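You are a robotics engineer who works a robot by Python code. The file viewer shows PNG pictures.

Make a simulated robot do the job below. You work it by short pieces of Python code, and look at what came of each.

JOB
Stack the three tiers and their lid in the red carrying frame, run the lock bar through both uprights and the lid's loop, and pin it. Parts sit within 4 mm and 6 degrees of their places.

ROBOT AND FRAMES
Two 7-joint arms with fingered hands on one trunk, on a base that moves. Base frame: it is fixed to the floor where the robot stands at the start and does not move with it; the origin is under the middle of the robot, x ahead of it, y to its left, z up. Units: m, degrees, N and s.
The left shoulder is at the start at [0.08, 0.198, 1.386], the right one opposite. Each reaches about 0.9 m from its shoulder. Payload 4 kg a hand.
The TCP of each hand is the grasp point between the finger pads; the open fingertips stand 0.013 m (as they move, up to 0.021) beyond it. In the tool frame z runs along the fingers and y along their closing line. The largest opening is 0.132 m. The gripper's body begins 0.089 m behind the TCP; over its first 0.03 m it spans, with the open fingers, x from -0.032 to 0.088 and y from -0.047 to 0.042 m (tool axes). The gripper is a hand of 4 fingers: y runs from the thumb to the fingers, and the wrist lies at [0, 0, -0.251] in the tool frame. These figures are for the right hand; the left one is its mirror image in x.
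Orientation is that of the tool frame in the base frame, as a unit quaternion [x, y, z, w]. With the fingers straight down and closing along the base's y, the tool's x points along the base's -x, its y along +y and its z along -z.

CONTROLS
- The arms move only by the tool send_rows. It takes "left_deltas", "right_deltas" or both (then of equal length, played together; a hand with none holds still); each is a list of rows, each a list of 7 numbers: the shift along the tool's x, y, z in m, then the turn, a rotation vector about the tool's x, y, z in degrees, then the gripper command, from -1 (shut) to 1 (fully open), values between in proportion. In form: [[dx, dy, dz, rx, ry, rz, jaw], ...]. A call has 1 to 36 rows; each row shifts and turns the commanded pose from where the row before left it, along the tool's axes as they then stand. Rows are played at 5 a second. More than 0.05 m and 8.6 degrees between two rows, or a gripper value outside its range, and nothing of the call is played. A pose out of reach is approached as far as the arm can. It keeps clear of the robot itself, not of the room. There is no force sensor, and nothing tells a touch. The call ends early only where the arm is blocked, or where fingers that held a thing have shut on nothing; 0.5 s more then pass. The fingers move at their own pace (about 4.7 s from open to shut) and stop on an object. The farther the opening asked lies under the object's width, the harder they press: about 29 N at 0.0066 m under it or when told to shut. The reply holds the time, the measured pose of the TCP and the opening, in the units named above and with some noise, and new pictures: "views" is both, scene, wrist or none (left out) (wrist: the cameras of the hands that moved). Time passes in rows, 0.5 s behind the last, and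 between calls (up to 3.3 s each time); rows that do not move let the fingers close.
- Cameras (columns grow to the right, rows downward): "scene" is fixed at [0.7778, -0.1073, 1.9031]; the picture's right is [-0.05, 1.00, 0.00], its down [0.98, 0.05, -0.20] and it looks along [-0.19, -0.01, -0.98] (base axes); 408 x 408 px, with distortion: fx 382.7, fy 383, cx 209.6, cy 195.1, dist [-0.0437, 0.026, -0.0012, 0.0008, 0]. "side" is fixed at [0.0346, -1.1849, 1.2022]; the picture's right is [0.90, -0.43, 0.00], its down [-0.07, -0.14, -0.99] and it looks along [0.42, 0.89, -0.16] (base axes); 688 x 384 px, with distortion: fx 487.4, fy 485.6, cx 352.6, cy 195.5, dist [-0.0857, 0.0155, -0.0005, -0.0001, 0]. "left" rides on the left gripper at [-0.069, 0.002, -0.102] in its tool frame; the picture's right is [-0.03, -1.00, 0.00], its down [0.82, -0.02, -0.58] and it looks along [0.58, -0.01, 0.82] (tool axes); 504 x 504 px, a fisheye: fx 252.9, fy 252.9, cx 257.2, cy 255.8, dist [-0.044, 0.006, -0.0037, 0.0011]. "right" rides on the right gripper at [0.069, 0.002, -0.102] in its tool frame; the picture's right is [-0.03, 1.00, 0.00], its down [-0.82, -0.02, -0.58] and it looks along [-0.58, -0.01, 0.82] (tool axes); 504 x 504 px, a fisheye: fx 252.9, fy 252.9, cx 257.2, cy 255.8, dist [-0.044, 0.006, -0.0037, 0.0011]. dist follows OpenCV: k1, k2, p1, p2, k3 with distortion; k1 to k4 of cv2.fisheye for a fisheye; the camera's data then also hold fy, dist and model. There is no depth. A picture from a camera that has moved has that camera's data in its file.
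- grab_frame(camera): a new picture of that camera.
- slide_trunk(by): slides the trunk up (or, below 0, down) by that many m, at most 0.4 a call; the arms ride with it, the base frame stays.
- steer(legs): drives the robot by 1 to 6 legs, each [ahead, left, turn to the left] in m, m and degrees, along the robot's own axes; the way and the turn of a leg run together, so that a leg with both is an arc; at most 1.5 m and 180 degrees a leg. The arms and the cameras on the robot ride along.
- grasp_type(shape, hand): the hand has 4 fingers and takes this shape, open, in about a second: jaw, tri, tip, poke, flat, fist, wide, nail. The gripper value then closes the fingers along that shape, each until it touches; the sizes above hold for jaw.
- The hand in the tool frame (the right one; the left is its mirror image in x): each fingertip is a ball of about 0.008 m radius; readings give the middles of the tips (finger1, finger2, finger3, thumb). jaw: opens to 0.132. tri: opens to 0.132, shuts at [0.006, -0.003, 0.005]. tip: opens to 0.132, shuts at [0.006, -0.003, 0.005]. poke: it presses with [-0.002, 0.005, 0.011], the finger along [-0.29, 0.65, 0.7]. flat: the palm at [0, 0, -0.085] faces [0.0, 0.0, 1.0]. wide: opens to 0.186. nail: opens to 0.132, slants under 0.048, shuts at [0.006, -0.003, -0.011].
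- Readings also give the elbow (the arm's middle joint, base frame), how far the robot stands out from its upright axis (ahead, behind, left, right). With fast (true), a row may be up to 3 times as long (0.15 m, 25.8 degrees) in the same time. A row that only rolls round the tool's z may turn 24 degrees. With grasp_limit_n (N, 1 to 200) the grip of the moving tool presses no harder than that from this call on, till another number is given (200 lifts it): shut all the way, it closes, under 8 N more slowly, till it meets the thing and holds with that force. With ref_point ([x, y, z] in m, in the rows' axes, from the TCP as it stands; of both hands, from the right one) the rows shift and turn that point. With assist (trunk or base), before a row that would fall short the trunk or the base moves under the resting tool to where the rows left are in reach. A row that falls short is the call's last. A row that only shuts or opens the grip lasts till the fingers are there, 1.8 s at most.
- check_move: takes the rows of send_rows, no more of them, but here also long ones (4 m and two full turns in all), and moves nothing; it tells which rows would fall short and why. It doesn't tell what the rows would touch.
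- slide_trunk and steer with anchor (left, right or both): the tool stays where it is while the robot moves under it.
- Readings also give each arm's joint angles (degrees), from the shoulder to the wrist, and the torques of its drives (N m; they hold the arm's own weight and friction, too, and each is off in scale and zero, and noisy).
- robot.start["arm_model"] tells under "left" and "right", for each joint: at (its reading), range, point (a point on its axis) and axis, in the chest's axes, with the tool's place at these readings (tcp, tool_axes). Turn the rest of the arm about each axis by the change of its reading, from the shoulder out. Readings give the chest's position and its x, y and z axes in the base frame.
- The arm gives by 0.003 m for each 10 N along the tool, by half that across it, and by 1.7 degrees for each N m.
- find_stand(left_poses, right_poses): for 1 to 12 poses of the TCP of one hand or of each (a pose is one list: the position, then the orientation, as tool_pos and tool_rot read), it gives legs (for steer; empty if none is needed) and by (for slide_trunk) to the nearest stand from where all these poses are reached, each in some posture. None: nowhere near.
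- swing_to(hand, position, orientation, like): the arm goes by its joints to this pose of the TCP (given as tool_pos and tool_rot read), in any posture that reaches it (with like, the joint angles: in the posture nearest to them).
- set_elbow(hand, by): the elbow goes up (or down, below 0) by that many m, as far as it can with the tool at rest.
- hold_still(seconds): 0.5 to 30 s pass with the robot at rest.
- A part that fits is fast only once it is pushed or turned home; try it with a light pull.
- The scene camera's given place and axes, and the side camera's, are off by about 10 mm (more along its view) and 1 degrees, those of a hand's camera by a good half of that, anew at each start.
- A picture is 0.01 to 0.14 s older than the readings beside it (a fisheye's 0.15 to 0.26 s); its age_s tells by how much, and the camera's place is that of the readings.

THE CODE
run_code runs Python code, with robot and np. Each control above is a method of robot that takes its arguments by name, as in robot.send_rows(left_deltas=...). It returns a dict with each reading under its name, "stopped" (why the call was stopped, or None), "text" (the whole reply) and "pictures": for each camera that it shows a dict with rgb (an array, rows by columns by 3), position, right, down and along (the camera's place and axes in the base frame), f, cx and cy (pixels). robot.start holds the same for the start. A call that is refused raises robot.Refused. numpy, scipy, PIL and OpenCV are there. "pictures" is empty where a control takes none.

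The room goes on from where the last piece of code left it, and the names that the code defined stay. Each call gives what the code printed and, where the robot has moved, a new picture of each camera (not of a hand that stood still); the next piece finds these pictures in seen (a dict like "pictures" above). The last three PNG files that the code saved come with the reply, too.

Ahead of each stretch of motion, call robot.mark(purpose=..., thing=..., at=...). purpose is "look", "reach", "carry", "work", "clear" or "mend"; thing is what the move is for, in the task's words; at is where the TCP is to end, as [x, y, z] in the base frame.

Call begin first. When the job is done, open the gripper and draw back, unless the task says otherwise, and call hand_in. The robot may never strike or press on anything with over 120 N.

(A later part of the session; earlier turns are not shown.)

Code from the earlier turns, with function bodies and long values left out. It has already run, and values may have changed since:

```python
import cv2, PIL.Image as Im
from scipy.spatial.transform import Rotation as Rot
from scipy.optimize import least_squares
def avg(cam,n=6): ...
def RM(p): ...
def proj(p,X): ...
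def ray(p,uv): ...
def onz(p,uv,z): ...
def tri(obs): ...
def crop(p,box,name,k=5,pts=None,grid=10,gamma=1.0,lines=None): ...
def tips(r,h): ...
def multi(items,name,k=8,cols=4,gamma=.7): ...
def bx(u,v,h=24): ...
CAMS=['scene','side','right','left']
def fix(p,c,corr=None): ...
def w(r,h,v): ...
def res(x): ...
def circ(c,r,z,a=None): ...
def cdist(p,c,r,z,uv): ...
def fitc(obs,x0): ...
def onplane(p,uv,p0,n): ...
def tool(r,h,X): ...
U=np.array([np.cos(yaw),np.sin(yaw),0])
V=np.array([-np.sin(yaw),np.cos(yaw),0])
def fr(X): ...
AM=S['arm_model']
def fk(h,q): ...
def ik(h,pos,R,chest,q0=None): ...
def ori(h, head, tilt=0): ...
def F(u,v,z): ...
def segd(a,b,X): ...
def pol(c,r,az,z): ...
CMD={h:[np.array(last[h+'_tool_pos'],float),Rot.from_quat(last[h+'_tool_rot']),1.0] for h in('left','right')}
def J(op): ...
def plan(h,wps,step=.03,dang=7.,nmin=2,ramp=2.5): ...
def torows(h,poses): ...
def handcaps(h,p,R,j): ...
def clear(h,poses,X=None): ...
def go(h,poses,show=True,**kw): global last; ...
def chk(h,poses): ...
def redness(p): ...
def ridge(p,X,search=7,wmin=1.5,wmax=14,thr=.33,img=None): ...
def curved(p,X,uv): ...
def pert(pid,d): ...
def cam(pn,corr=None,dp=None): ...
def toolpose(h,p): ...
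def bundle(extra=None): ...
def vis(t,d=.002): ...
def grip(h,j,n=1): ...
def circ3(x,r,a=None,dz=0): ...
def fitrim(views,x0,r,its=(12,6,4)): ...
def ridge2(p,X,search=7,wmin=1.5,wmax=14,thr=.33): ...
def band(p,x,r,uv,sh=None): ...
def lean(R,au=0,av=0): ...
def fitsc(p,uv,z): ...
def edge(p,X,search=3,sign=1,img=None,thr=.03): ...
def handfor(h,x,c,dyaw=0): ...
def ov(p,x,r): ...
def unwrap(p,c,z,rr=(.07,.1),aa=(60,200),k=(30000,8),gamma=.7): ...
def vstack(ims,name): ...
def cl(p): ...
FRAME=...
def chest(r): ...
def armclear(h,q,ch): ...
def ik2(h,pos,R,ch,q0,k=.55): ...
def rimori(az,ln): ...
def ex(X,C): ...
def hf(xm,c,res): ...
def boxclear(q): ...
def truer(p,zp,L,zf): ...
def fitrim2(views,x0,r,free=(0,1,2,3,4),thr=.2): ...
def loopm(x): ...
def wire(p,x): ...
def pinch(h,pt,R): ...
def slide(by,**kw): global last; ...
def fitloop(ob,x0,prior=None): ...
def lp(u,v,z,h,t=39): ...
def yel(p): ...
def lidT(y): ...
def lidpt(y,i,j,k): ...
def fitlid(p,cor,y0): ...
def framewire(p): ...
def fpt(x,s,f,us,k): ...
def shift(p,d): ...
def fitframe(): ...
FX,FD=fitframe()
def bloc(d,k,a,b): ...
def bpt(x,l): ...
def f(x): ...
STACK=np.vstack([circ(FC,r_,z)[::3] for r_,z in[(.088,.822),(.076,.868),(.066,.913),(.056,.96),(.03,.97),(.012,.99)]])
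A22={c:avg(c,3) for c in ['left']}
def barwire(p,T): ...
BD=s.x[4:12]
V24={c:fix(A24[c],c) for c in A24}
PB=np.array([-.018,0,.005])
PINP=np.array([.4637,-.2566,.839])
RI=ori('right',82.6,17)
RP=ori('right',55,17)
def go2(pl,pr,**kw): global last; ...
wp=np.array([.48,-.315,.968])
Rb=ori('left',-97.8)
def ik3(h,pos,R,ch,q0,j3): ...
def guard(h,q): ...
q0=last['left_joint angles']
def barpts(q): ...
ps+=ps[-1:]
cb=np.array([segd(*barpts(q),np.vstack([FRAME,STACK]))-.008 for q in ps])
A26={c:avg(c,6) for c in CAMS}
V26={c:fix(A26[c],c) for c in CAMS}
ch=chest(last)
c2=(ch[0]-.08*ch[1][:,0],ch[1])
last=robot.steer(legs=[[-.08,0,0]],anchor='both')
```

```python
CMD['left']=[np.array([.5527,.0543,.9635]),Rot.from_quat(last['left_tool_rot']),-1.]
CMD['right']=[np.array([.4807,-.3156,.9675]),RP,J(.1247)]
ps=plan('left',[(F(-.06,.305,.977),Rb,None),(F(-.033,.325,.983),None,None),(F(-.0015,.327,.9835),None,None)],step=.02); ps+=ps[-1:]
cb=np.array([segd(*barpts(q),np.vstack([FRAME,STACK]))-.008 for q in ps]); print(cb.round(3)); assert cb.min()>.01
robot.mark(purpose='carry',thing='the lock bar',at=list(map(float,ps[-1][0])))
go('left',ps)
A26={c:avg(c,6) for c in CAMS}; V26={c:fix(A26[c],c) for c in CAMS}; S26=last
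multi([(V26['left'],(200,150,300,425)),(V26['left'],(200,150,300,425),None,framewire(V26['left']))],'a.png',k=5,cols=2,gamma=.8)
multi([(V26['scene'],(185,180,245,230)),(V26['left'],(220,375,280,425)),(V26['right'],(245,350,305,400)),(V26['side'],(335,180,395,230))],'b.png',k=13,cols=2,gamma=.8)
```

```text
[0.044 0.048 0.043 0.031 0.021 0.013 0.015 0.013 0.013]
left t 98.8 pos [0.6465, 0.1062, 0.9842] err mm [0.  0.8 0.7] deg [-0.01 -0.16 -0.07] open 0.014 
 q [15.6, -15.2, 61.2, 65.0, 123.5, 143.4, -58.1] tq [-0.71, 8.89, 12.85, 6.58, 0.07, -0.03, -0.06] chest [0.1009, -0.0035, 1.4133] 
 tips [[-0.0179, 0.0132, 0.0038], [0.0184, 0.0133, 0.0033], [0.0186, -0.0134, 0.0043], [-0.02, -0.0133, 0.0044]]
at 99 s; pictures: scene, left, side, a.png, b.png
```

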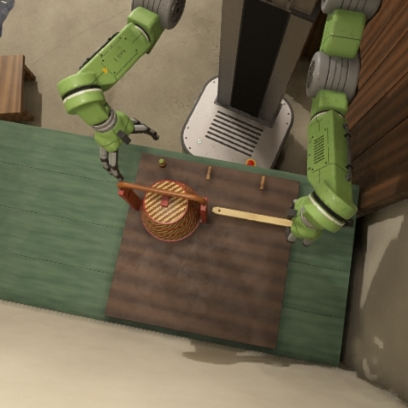

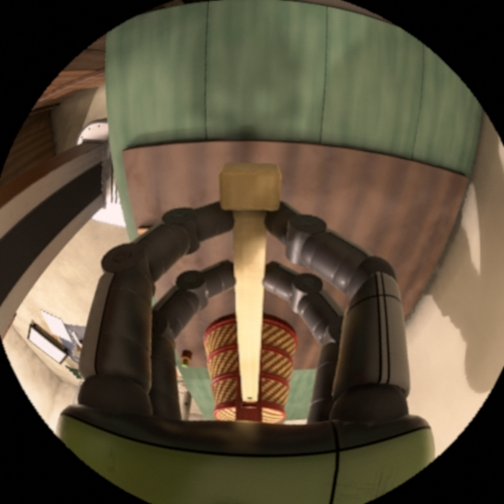

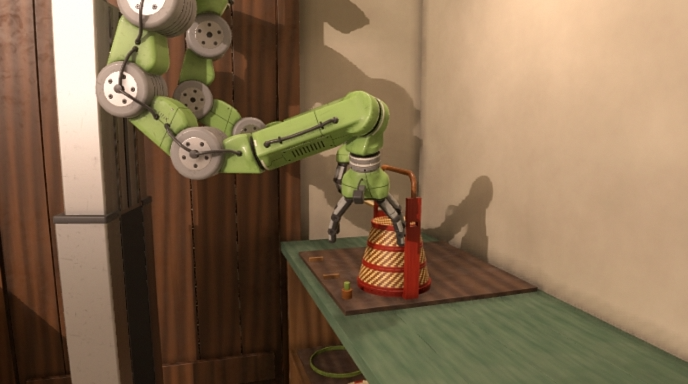

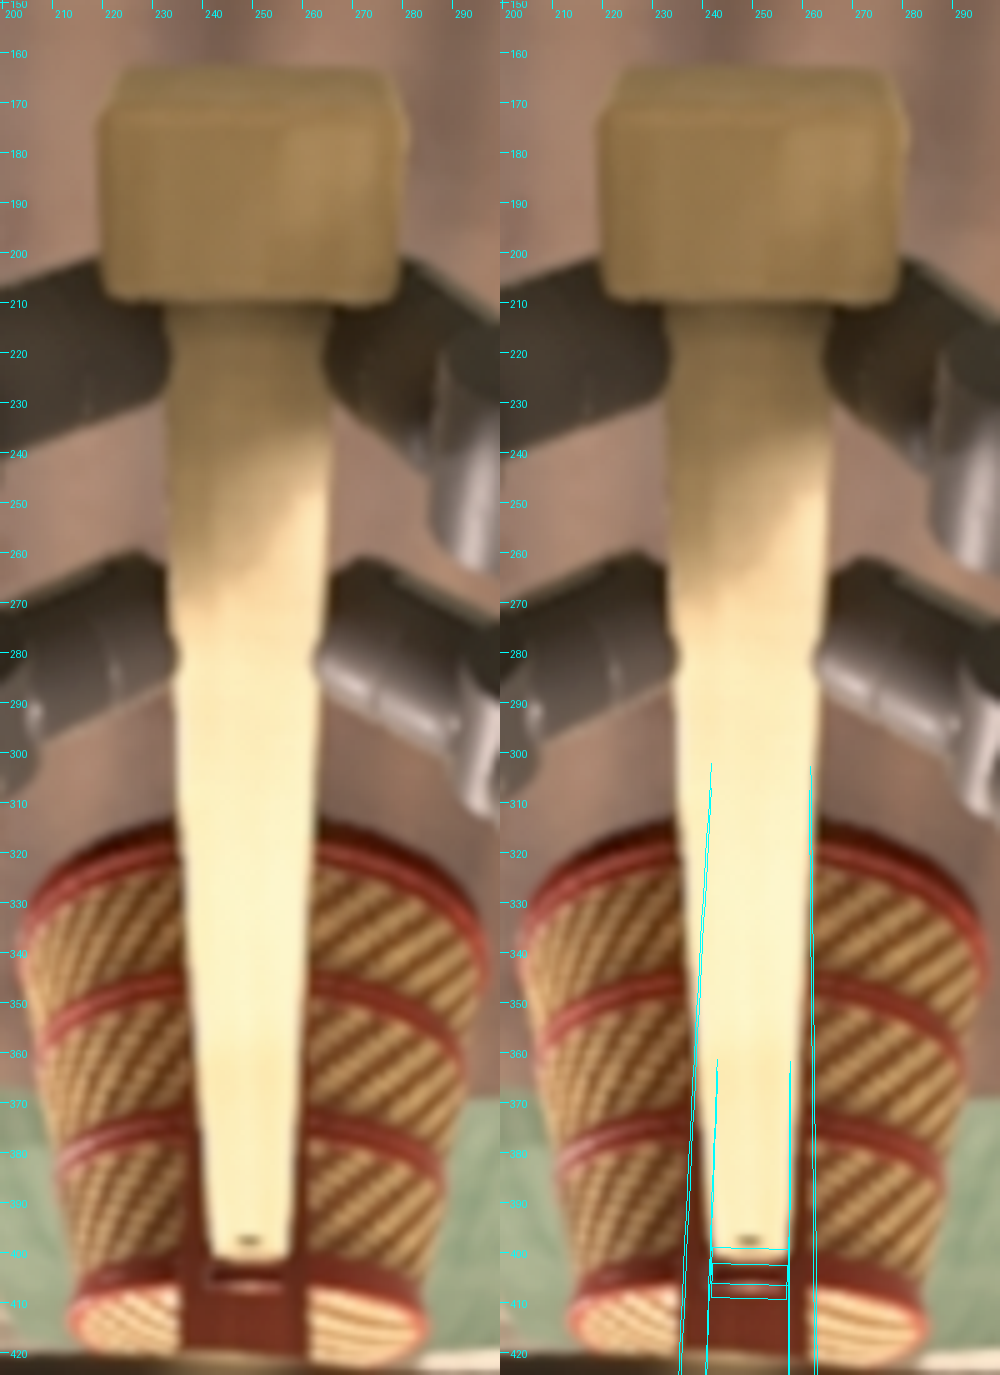

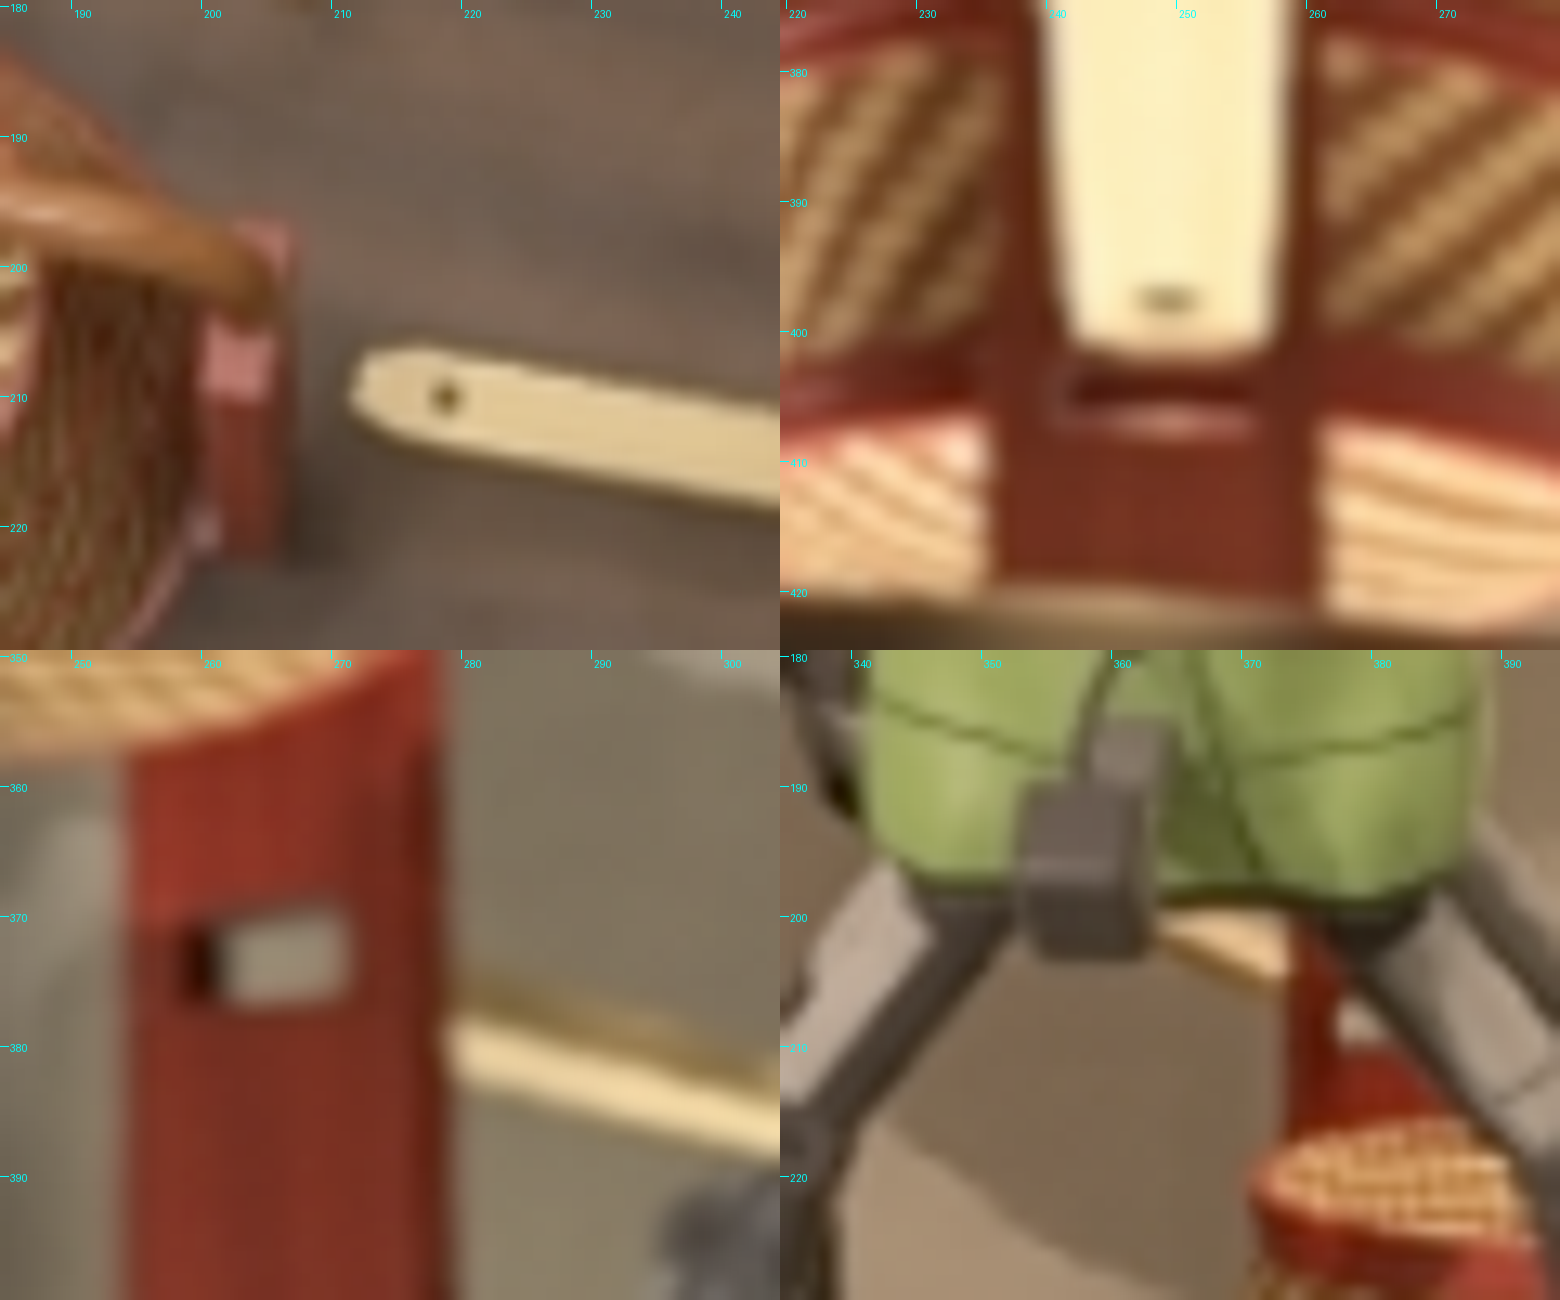

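```python
def bT(x): R=Rot.from_euler('zxy',[x[3],x[4],x[5]]); return lambda l:F(*(np.array(x[:3])+R.apply(l)))
def lined(p,P_,uv): return curved(p,np.array(P_),np.array([uv],float))
def fitbar(Vs,bo,fo,bl,fl,x0):
    ks=list(Vs)
    def f(x):
        Q={k:shift(Vs[k],x[6+6*i:12+6*i]) for i,k in enumerate(ks)}; T=bT(x); r=[]
        for o in bo: r+=list((proj(Q[o[0]],T(bloc(BD,*o[1:4])))[0]-o[4])/(.3 if o[1]=='hole' else 1.))
        for o in fo: r+=list((proj(Q[o[0]],fpt(FX,*o[1:5]))[0]-o[5])/.4)
        for k,(a,b),uv in bl: r+=list(lined(Q[k],[T((a,-t,b)) for t in np.linspace(-.01,.24,60)],uv)/.4)
        for k,P_,uv in fl: r+=list(lined(Q[k],P_,uv)/.3)
        sg=np.array([[.001]*3+[.002]*3 if k in('left','right') else [.0003]*3+[.0003]*3 for k in ks])
        return np.r_[r,(x[6:].reshape(-1,6)/sg).ravel(),x[5]/.02]
    s=least_squares(f,np.r_[x0,np.zeros(6*len(ks))],x_scale=.001); T=bT(s.x)
    print('head',fr(T((0,0,0)))[0],'tip',fr(T((0,-BD[4],0)))[0],'yaw,pitch,roll',np.degrees(s.x[3:6]).round(2),s.fun.std().round(2)); print(s.x[6:].reshape(-1,6)); return s.x[:6]
HEAD=[('left','ho',-1,1,(218.8,171.7)),('left','ho',1,1,(280.7,172.3)),('left','hi',-1,1,(220,209)),('left','hi',1,1,(279,210.3)),('left','ho',-1,-1,(223.5,162.3)),('left','ho',1,-1,(277.5,163))]
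upc=[F(-.0007,.103,z) for z in np.linspace(.85,1.03,40)]; sl=[F(u,.098,.978) for u in np.linspace(-.02,.02,9)]
Vs={'left':V26['left'],'right':V26['right'],'scene':shift(V26['scene'],FD['sc']),'side':shift(V26['side'],FD['sd'])}
xb=fitbar(Vs,HEAD+[('left','hole',0,1,(249.3,397.5)),('scene','hole',0,1,(218.9,210.1))],
 [('right',1,0,1,'lo',(258.3,370.6)),('right',1,0,-1,'lo',(271,369)),('right',1,0,1,'hi',(258.6,377.5)),('right',1,0,-1,'hi',(271.4,376.2))],
 [('scene',(0,BD[1]),(244,214.4)),('right',(0,BD[1]),(281,380.1)),('right',(0,BD[1]),(303,386.1)),('side',(-BD[0],-BD[1]),(371,205.7))],
 [('left',upc,(248.25,410)),('left',upc,(248.6,380)),('left',sl,(248.5,406.8))],[0,.356,.978,0,0,0])
print('slot L',fr((fpt(FX,1,1,1,'lo')+fpt(FX,1,1,-1,'hi'))/2),'slot R',fr((fpt(FX,-1,1,1,'lo')+fpt(FX,-1,1,-1,'hi'))/2))
y22,_=fitlid(fix(A22['left'],'left'),[(239.8,218),(268.3,218.4),(242.7,229),(266.7,229.2),(240.7,191.3),(268.3,192)],[*F(0,0,.966),0,0,3.0])
print('loop hole side',fr(onplane(Vs['side'],[(392.2,213),(400,212.6),(392.2,218)],F(0,-.0085,0),V)))
```

```text
head [-0.0018  0.3558  0.9769] tip [0.0004 0.1195 0.9772] yaw,pitch,roll [ 0.55 -0.08  0.26] 0.67
[[ 0.0005 -0.0004 -0.0026  0.0035 -0.001   0.0007]
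 [-0.0007  0.0004  0.0001 -0.      0.0002  0.0012]
 [ 0.0001  0.0002 -0.      0.0001 -0.0001 -0.    ]
 [-0.0001 -0.     -0.0001 -0.0001  0.0001  0.0001]]
slot L [[-0.0007  0.1032  0.9779]] slot R [[ 0.0007 -0.1028  0.9779]]
lid [-0.0024  0.0012  0.9652] tilt U,V [-0.15  0.94] yaw 173.2 [-0.3 -1.4  0.  -1.3  0.1 -1.9 -0.1 -1.5 -0.  -1.9  0.5 -2.3] 0.31 79
loop hole side [[-0.0103 -0.0085  0.9845]
 [ 0.0094 -0.0085  0.9845]
 [-0.01   -0.0085  0.9726]]
at 99 s; pictures: none, as the robot has not moved
```

```python
p=V26['left']; h_=fr(onz(Vs['scene'],[(218.9,210.1)],.981))[0]; print('hole scene',h_)
print('left: hole',fr(onplane(p,[(249.3,397.5)],F(0,h_[1],0),V)),'slot mid',fr(onplane(p,[(248.5,406.8)],F(0,.098,0),V)))
print('on rests: hole',fr(onplane(V24['left'],[(248.2,397)],F(0,.0507,0),V)),fr(V24['left']['position']),fr(p['position']))
pr_=V26['right']; print('right slot',fr(onplane(pr_,[(264.8,373.3)],F(0,.0925,0),V)))
G=pr_['rgb'].astype(float)
for x in(282,290,300,308): print(x,G[373:393,x,0].astype(int),'\n   ',G[373:393,x,2].astype(int))
for x in(366,369,371): print(x,V26['side']['rgb'][198:210,x,0],V26['side']['rgb'][198:210,x,2])
T=bT(np.r_[-.0018,.3558,.978,.0096,0,0])
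multi([(pr_,(250,360,330,405),None,barwire(pr_,T)+framewire(pr_)),(Vs['side'],(355,190,395,220),None,barwire(Vs['side'],T))],'a.png',k=16,cols=1)
```

```text
hole scene [-0.0002  0.1353  0.981 ]
left: hole [[-0.0004  0.1353  0.9834]] slot mid [[-0.0011  0.098   0.9825]]
on rests: hole [[-0.1323  0.0507  0.8271]] [[-0.1295  0.3198  0.9319]] [[-0.0002  0.4037  1.0856]]
right slot [[0.0006 0.0925 0.9777]]
282 [112 109 106 105 110 139 188 224 226 203 160 124 114 115 117 118 119 119 119 119] 
    [ 71  62  53  47  48  70 110 138 142 128  99  77  75  79  81  81  81  81  82  82]
290 [107 108 110 117 124 127 128 148 193 226 232 211 163 125 115 115 116 117 117 118] 
    [ 74  73  70  69  66  62  58  72 110 138 145 132  99  76  75  79  79  81  81  81]
300 [107 106 106 106 107 109 112 115 115 122 156 210 238 230 189 134 106 100  90  76] 
    [ 74  73  73  73  73  72  69  64  56  55  81 124 146 143 117  80  69  74  70  61]
308 [106 106 105 106 105 105 105 107 123 162 191 199 206 224 231 216 168 106  78  75] 
    [ 73  73  72  73  72  73  71  68  74  99 115 114 116 131 142 138 110  71  58  62]
366 [ 58  58 142 190 132  98 103 106 104 103 102 102] [ 19  10  75 109  54  30  46  57  59  60  59  58]
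369 [ 46  65 164 218 217 170 111 101 106 105 103 102] [  9  15  90 124 119  81  37  39  53  58  59  59]
371 [ 43  58 141 193 219 222 164 112 106 109 107 105] [ 10  16  78 108 120 123  75  37  44  56  59  60]
at 99 s; pictures: a.png
```

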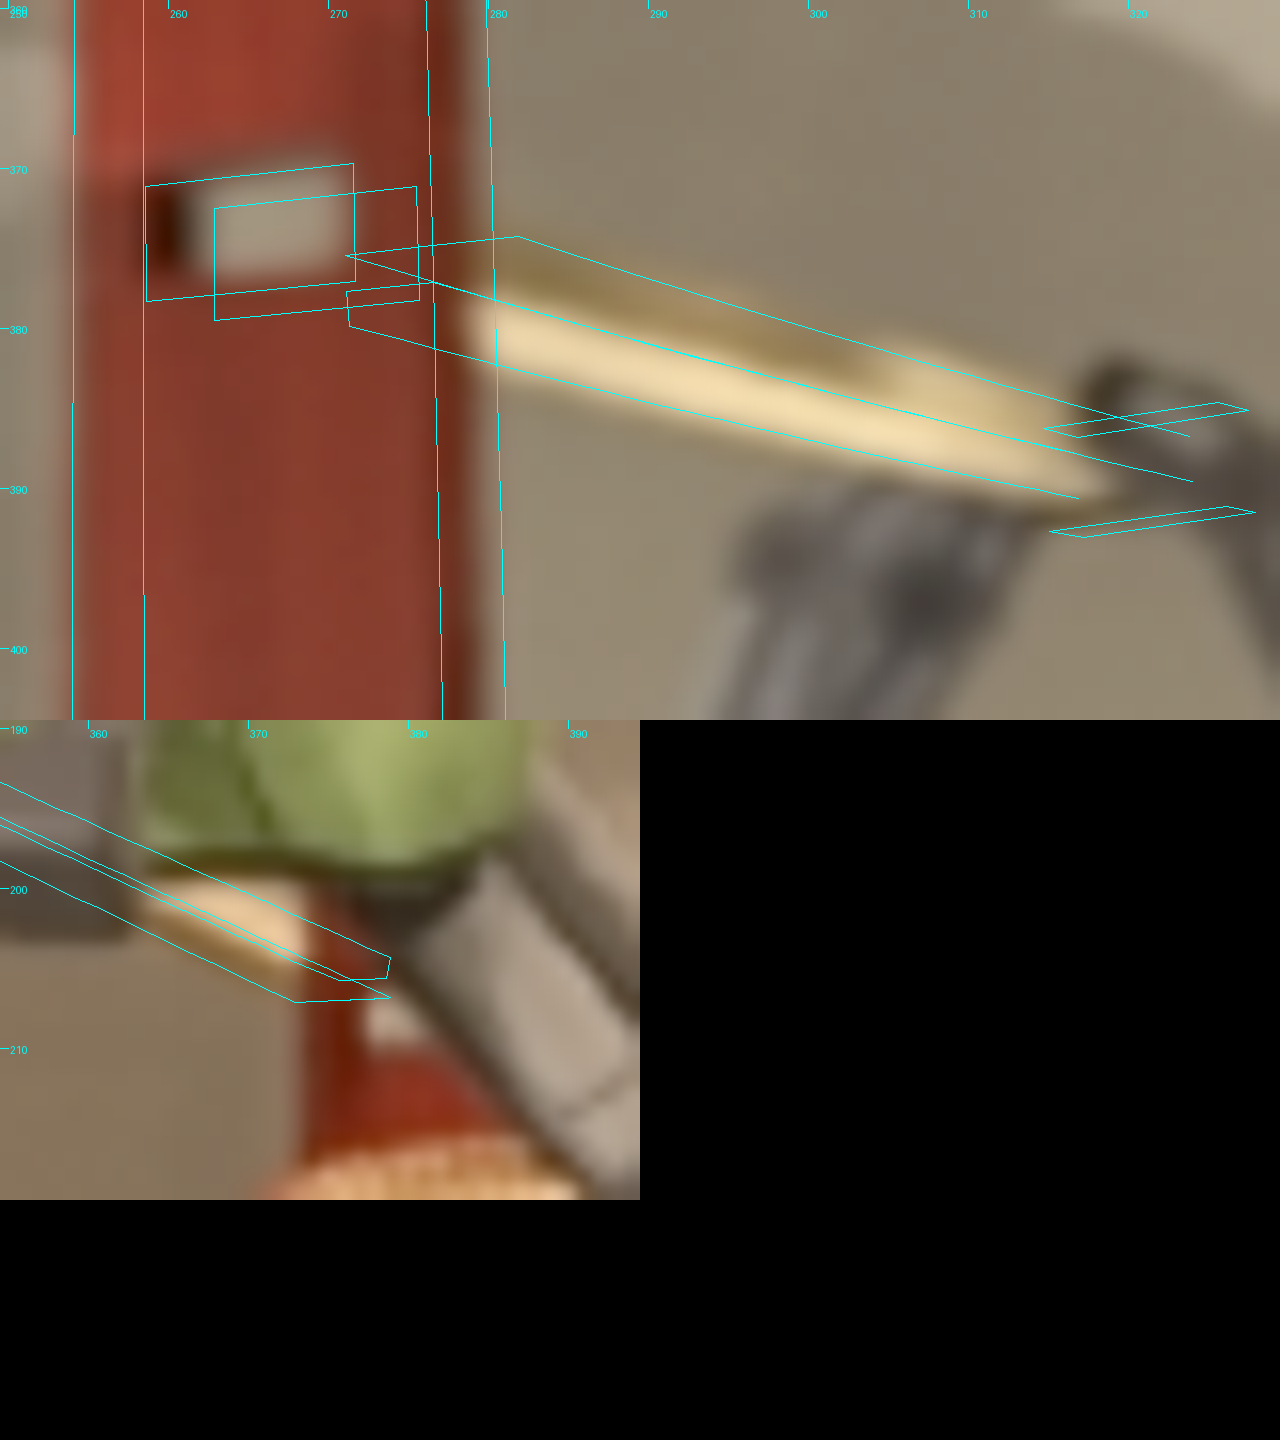

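```python
AX=-V+.0069*U; p0=CMD['left'][0]-.0008*U; Rb2=Rot.from_euler('z',-.08,degrees=True)*Rb
robot.mark(purpose='work',thing='the lock bar',at=list(map(float,p0+.16*AX)))
ps=plan('left',[(p0+.008*AX,Rb2,None),(p0+.04*AX,None,None)],step=.009,ramp=1.5); ps+=ps[-1:]
go('left',ps)
def look(n=5,cams=CAMS): return {c:fix(avg(c,n),c) for c in cams}
def moved(Va,Vb):
    g=lambda p,b:p['rgb'][b[1]:b[3],b[0]:b[2]].astype(float)@[1,-1,0]
    print('frame shift px side',np.round(cv2.phaseCorrelate(g(Va['side'],(404,165,428,205)),g(Vb['side'],(404,165,428,205)))[0],2),'scene',np.round(cv2.phaseCorrelate(g(Va['scene'],(112,180,142,214)),g(Vb['scene'],(112,180,142,214)))[0],2))
V27=look(); moved(V26,V27)
def showbar(W,d):
    T=bT(np.r_[-.0024+.0069*d,.3558-d,.978,.0069,0,0])
    multi([(W['scene'],(150,180,230,225),None,barwire(shift(W['scene'],FD['sc']),T)),(W['left'],(210,360,290,425)),(W['right'],(200,340,280,390)),(W['right'],(200,340,280,390),None,barwire(W['right'],T))],'a.png',k=10,cols=2,gamma=.8)
showbar(V27,.04)
```

```text
left t 100.3 pos [0.6407, 0.0658, 0.9834] err mm [ 0.2 -0.  -0.1] deg [-0.01 -0.16  0.01] open 0.014 
 q [9.9, -14.8, 60.2, 65.9, 122.8, 144.2, -53.0] tq [-0.16, 9.56, 12.69, 6.27, 0.19, -0.02, -0.08] chest [0.1008, -0.0038, 1.4133] 
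 tips [[-0.0179, 0.0132, 0.0038], [0.0176, 0.0117, 0.0041], [0.0186, -0.0134, 0.0043], [-0.02, -0.0133, 0.0044]]
frame shift px side [0.11 0.02] scene [-0.03 -0.04]
at 100 s; pictures: scene, left, side, a.png
```

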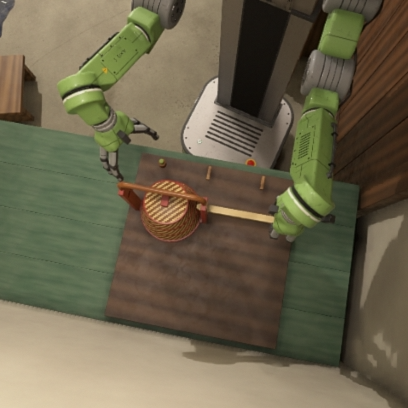

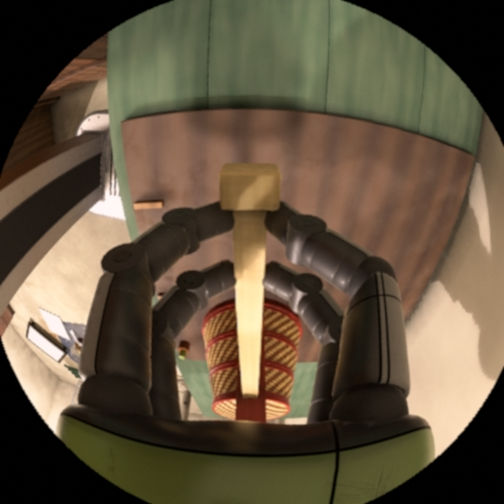

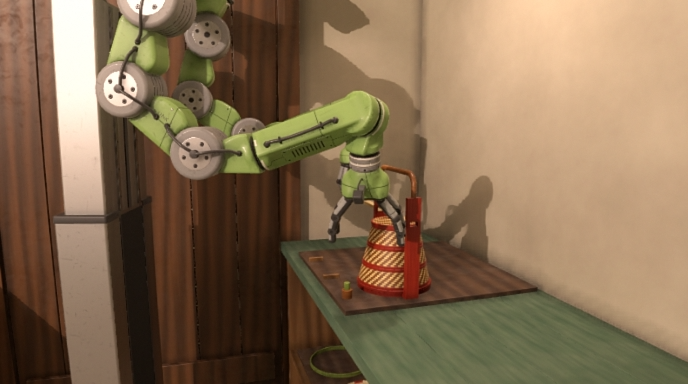

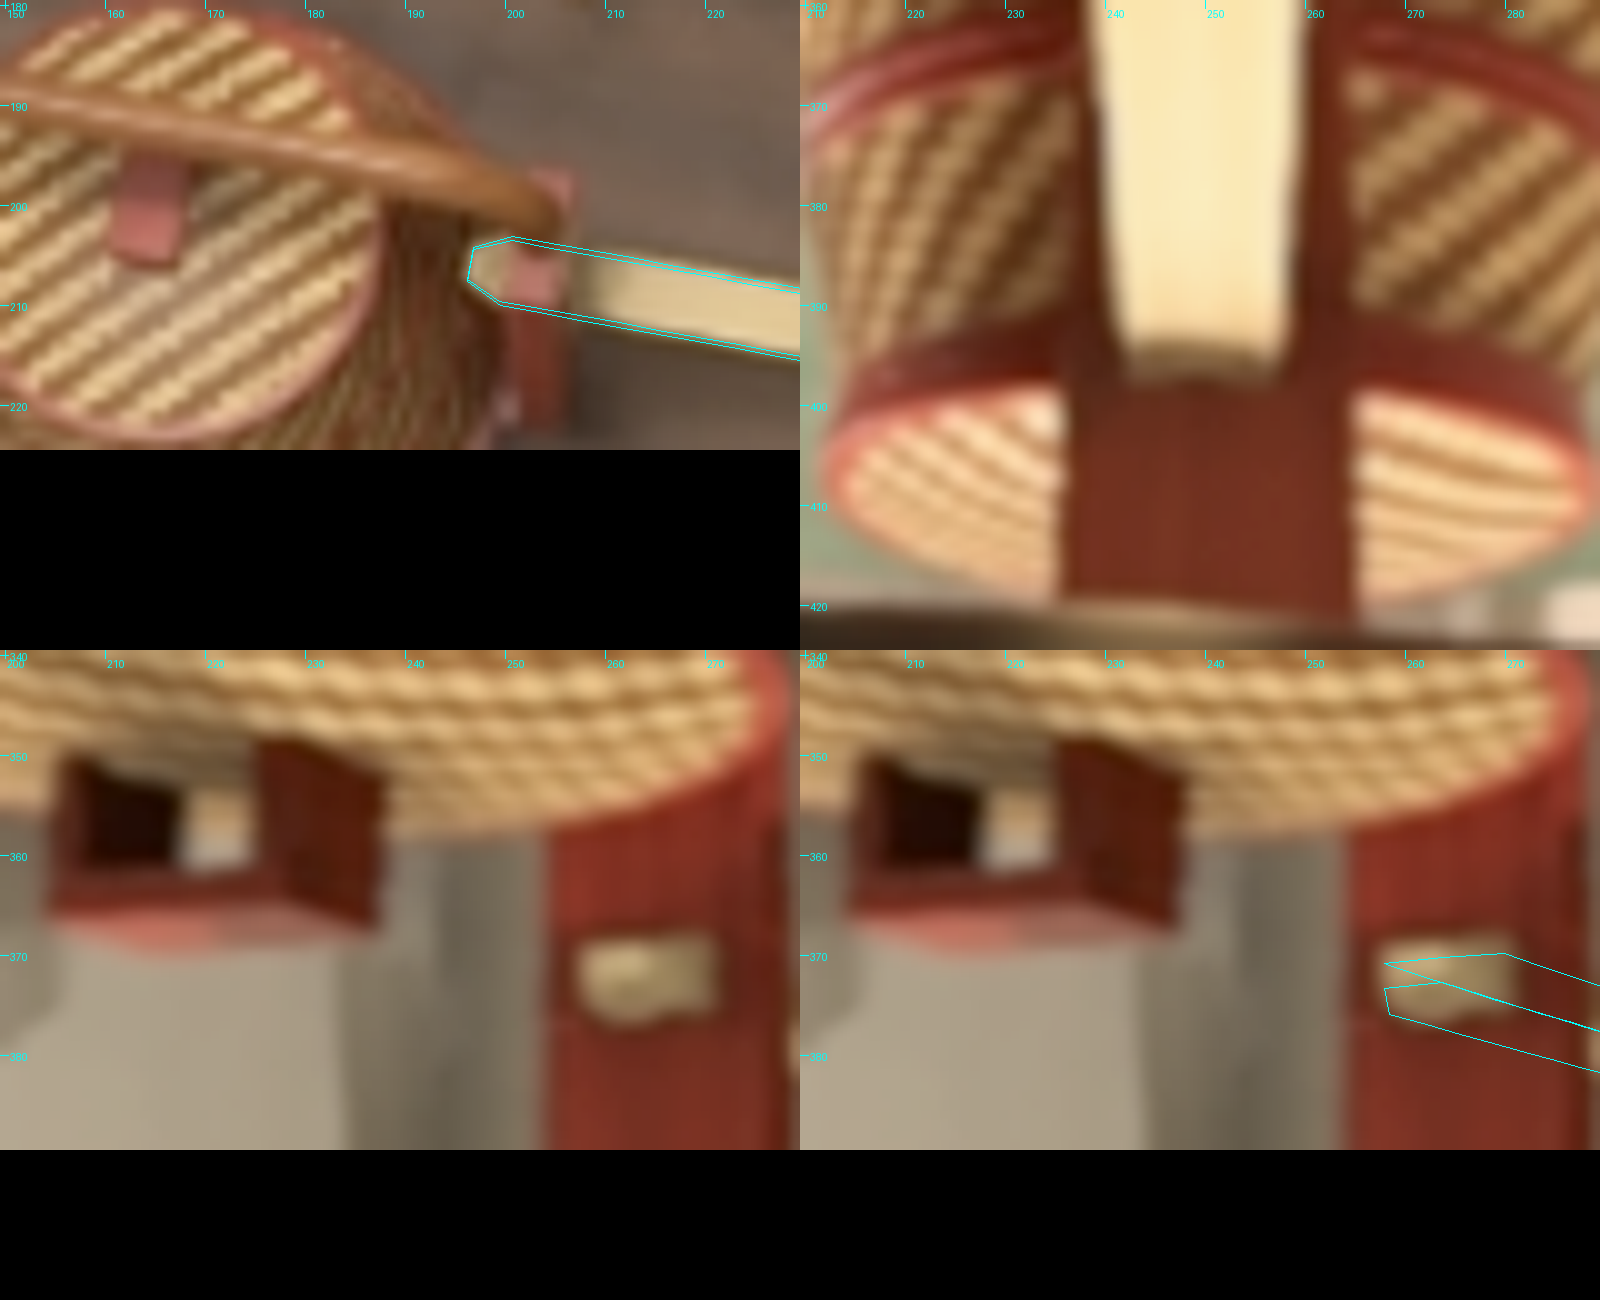

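```python
p0=p0+.0004*U+[0,0,.0002]
ps=plan('left',[(p0+.10*AX,None,None)],step=.015,ramp=1.5); ps+=ps[-1:]
go('left',ps); V28=look(); moved(V26,V28); showbar(V28,.10)
print([ (d,clear('left',[(p0+d*AX,Rb2,J(.036))]).round(3)) for d in(.155,.16,.165,.17)])
```

```text
left t 101.8 pos [0.6333, 0.0067, 0.9835] err mm [ 0.1  0.4 -0.2] deg [-0.01 -0.16  0.01] open 0.014 
 q [1.5, -11.4, 57.2, 65.6, 122.5, 144.6, -44.9] tq [-0.04, 10.08, 12.58, 6.5, 0.17, -0.12, -0.07] chest [0.1008, -0.0039, 1.4133] 
 tips [[-0.0179, 0.0132, 0.0038], [0.0176, 0.0117, 0.0041], [0.0186, -0.0134, 0.0043], [-0.02, -0.0133, 0.0044]]
frame shift px side [0.11 0.03] scene [-0.04 -0.03]
[(0.155, array([0.028])), (0.16, array([0.024])), (0.165, array([0.02])), (0.17, array([0.016]))]
at 102 s; pictures: scene, left, side, a.png
```

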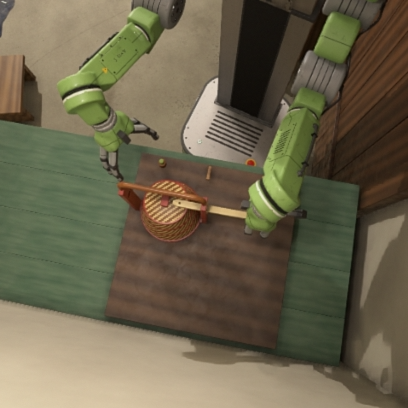

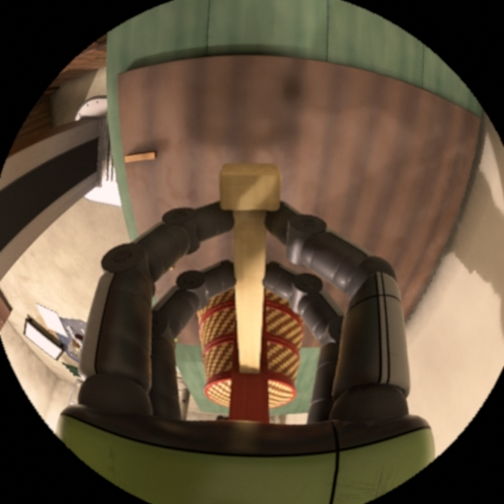

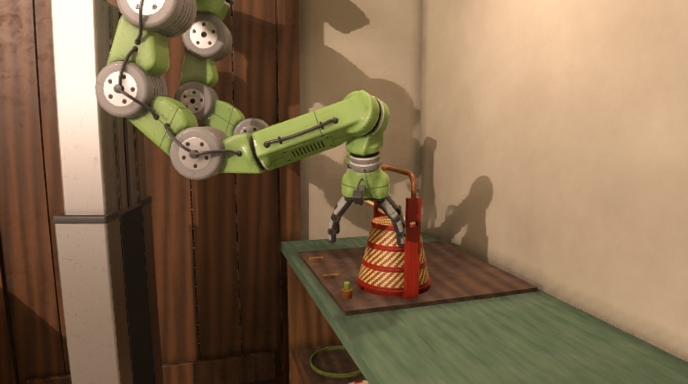

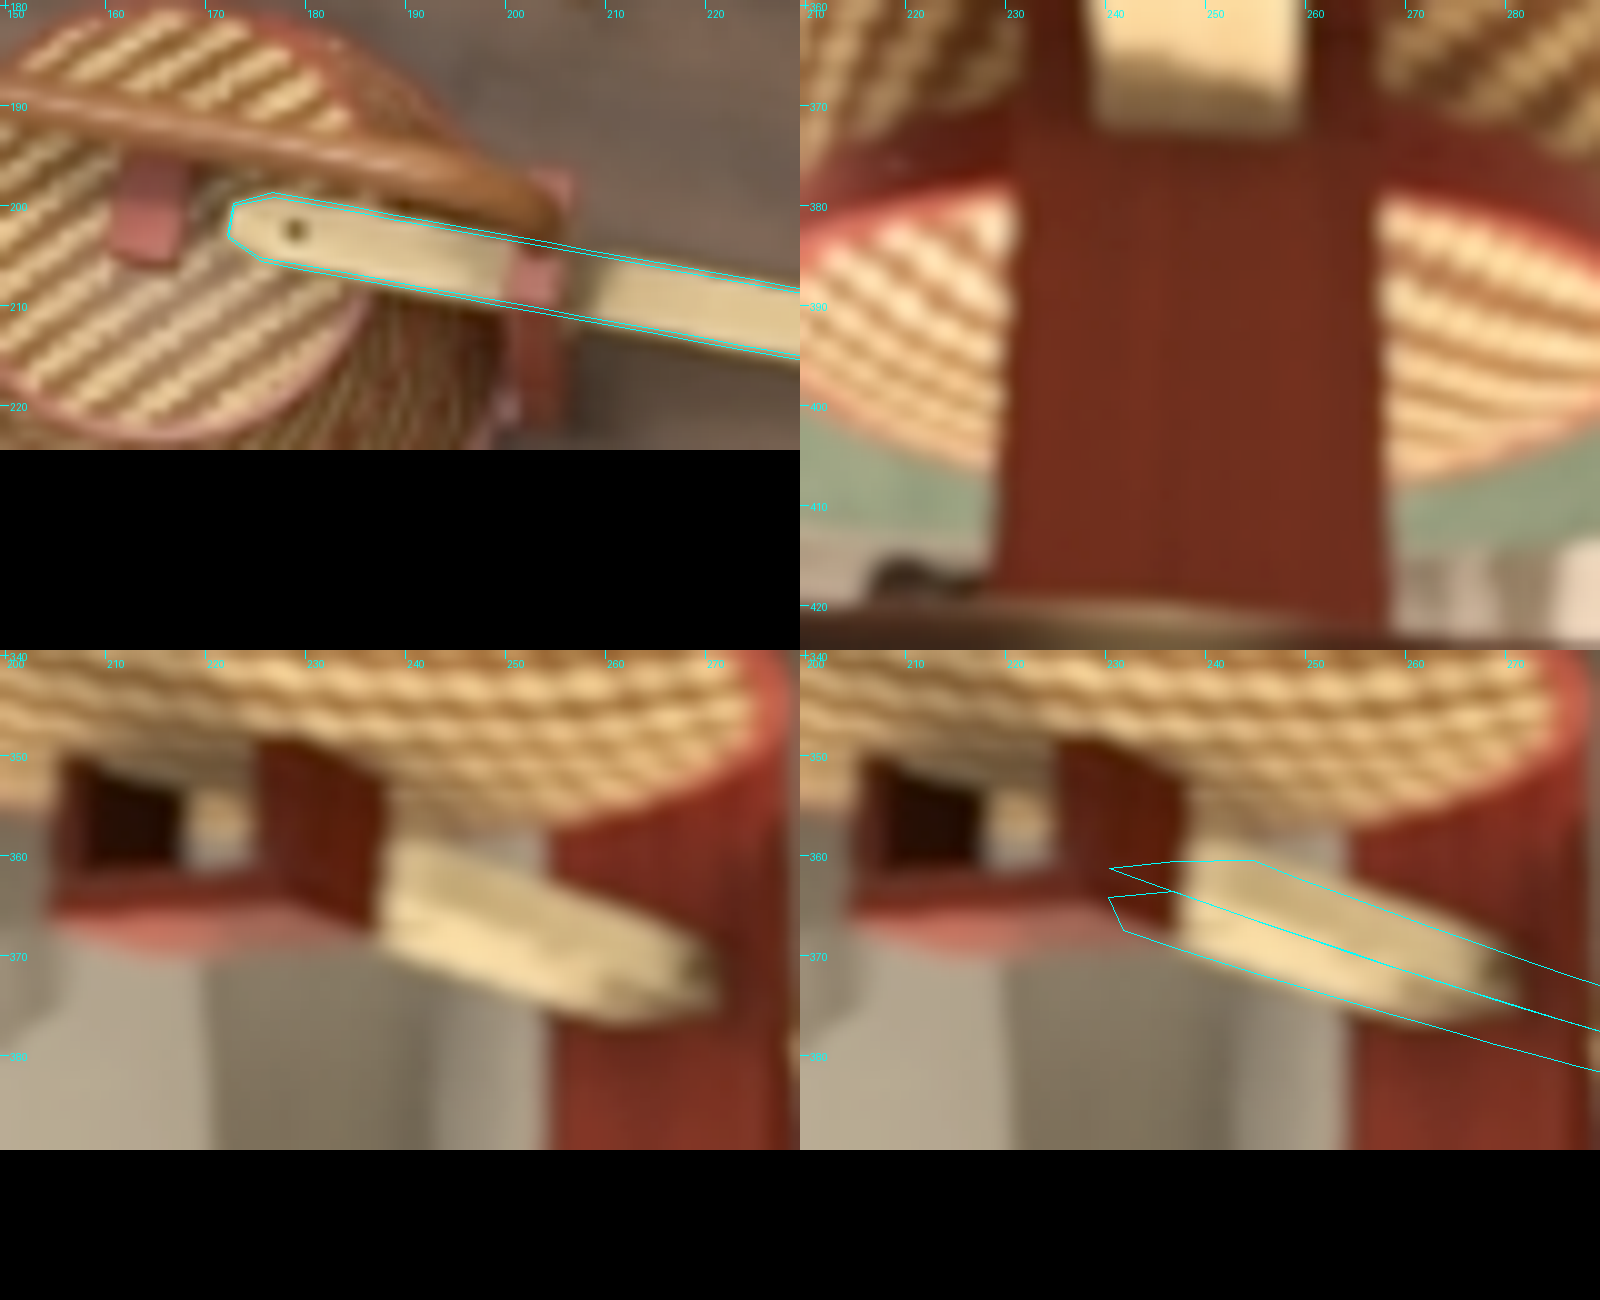

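```python
ps=plan('left',[(p0+.171*AX,None,None)],step=.011,ramp=1.5); ps+=ps[-1:]
go('left',ps); V29=look(); moved(V26,V29)
def showbar(W,d):
    T=bT(np.r_[-.0024+.0069*d,.3558-d,.978,.0069,0,0])
    multi([(W['scene'],(115,178,215,222),None,barwire(shift(W['scene'],FD['sc']),T)),(W['side'],(360,190,440,235)),(W['right'],(150,320,250,385)),(W['right'],(150,320,250,385),None,barwire(W['right'],T))],'a.png',k=8,cols=2,gamma=.8)
showbar(V29,.171)
```

```text
left t 103.9 pos [0.6238, -0.0637, 0.9828] err mm [-0.3  0.4 -0.9] deg [-0.01 -0.16  0.01] open 0.014 
 q [-7.7, -5.0, 52.6, 63.7, 122.8, 144.1, -35.3] tq [-0.1, 10.63, 12.71, 6.62, 0.19, -0.1, -0.14] chest [0.1003, -0.0058, 1.4135] 
 tips [[-0.0179, 0.0132, 0.0038], [0.0176, 0.0117, 0.0041], [0.0186, -0.0134, 0.0043], [-0.02, -0.0133, 0.0044]]
frame shift px side [0.16 0.03] scene [-0.04 -0.01]
at 104 s; pictures: scene, left, side, a.png
```

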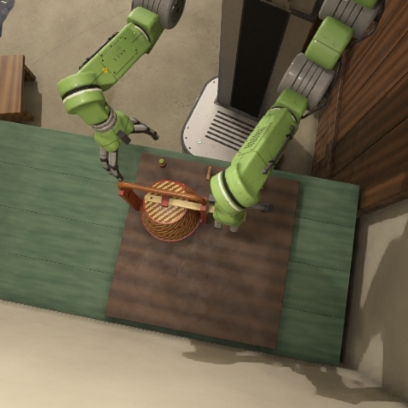

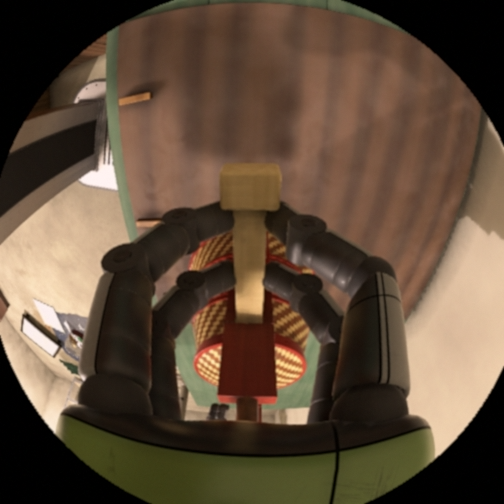

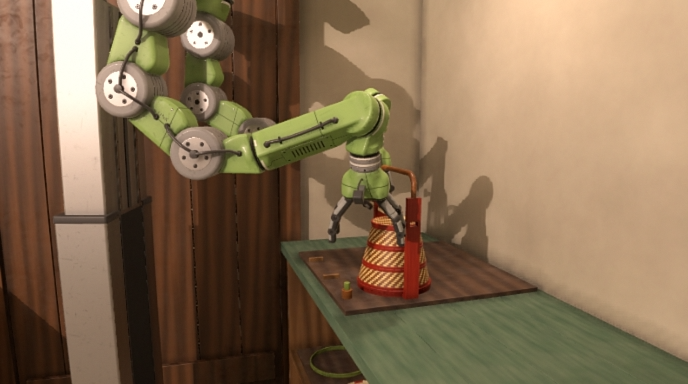

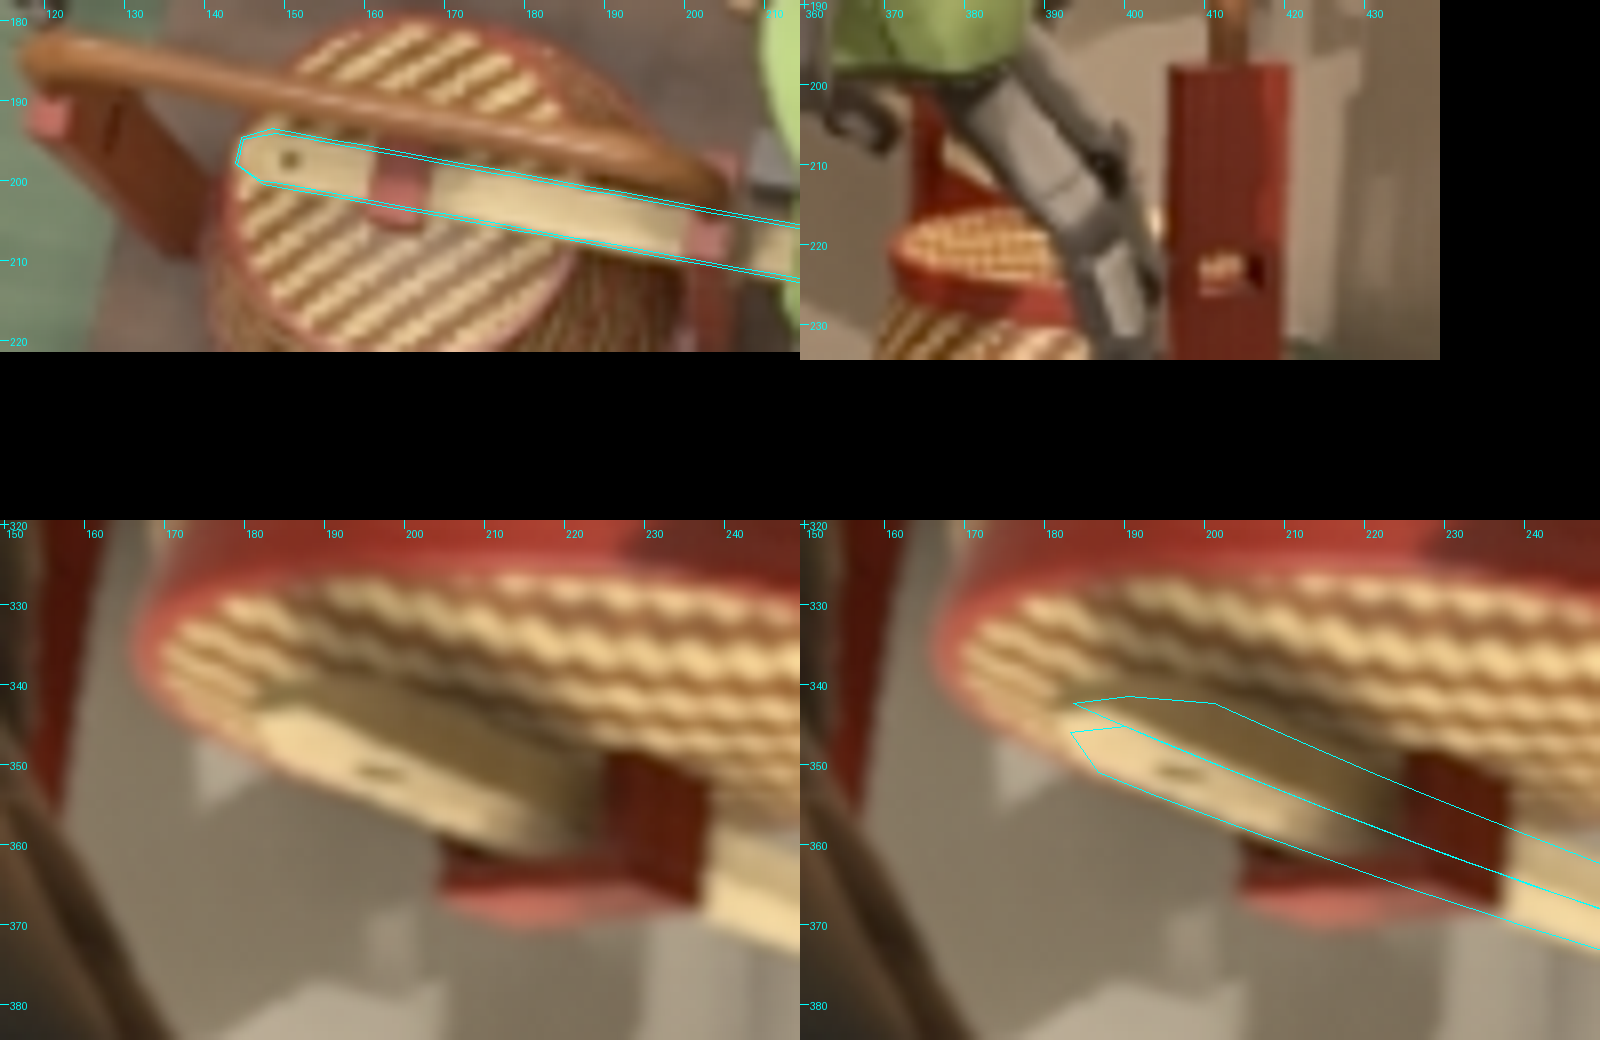

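```python
RQ=ori('left',-97.5,20); PBL=np.array([.018,0,.005])
q0_=F(-.0012,.216,.9768)-RQ.apply(PBL)
robot.mark(purpose='reach',thing="the lock bar's head",at=list(map(float,q0_)))
go('left',[(CMD['left'][0]-[0,0,.0007],Rb2,J(.03)),(CMD['left'][0]-[0,0,.0007],Rb2,J(.04))])
V30=look(); showbar(V30,.171)
multi([(V29['left'],(200,150,300,340)),(V30['left'],(200,150,300,340))],'b.png',k=5,cols=2,gamma=.8)
```

```text
left t 105.5 pos [0.6242, -0.0644, 0.9825] err mm [ 0.1 -0.3 -0.5] deg [-0.01 -0.16  0.01] open 0.0411 
 q [-7.7, -4.9, 52.4, 63.8, 123.0, 143.9, -35.2] tq [-0.44, 11.01, 12.56, 6.15, 0.07, -0.04, -0.09] chest [0.1002, -0.0056, 1.4135] 
 tips [[-0.0186, 0.0278, 0.0056], [0.0178, 0.0279, 0.0054], [0.0178, -0.0267, 0.0051], [-0.0188, -0.0278, 0.0047]]
at 105 s; pictures: scene, left, side, a.png, b.png
```

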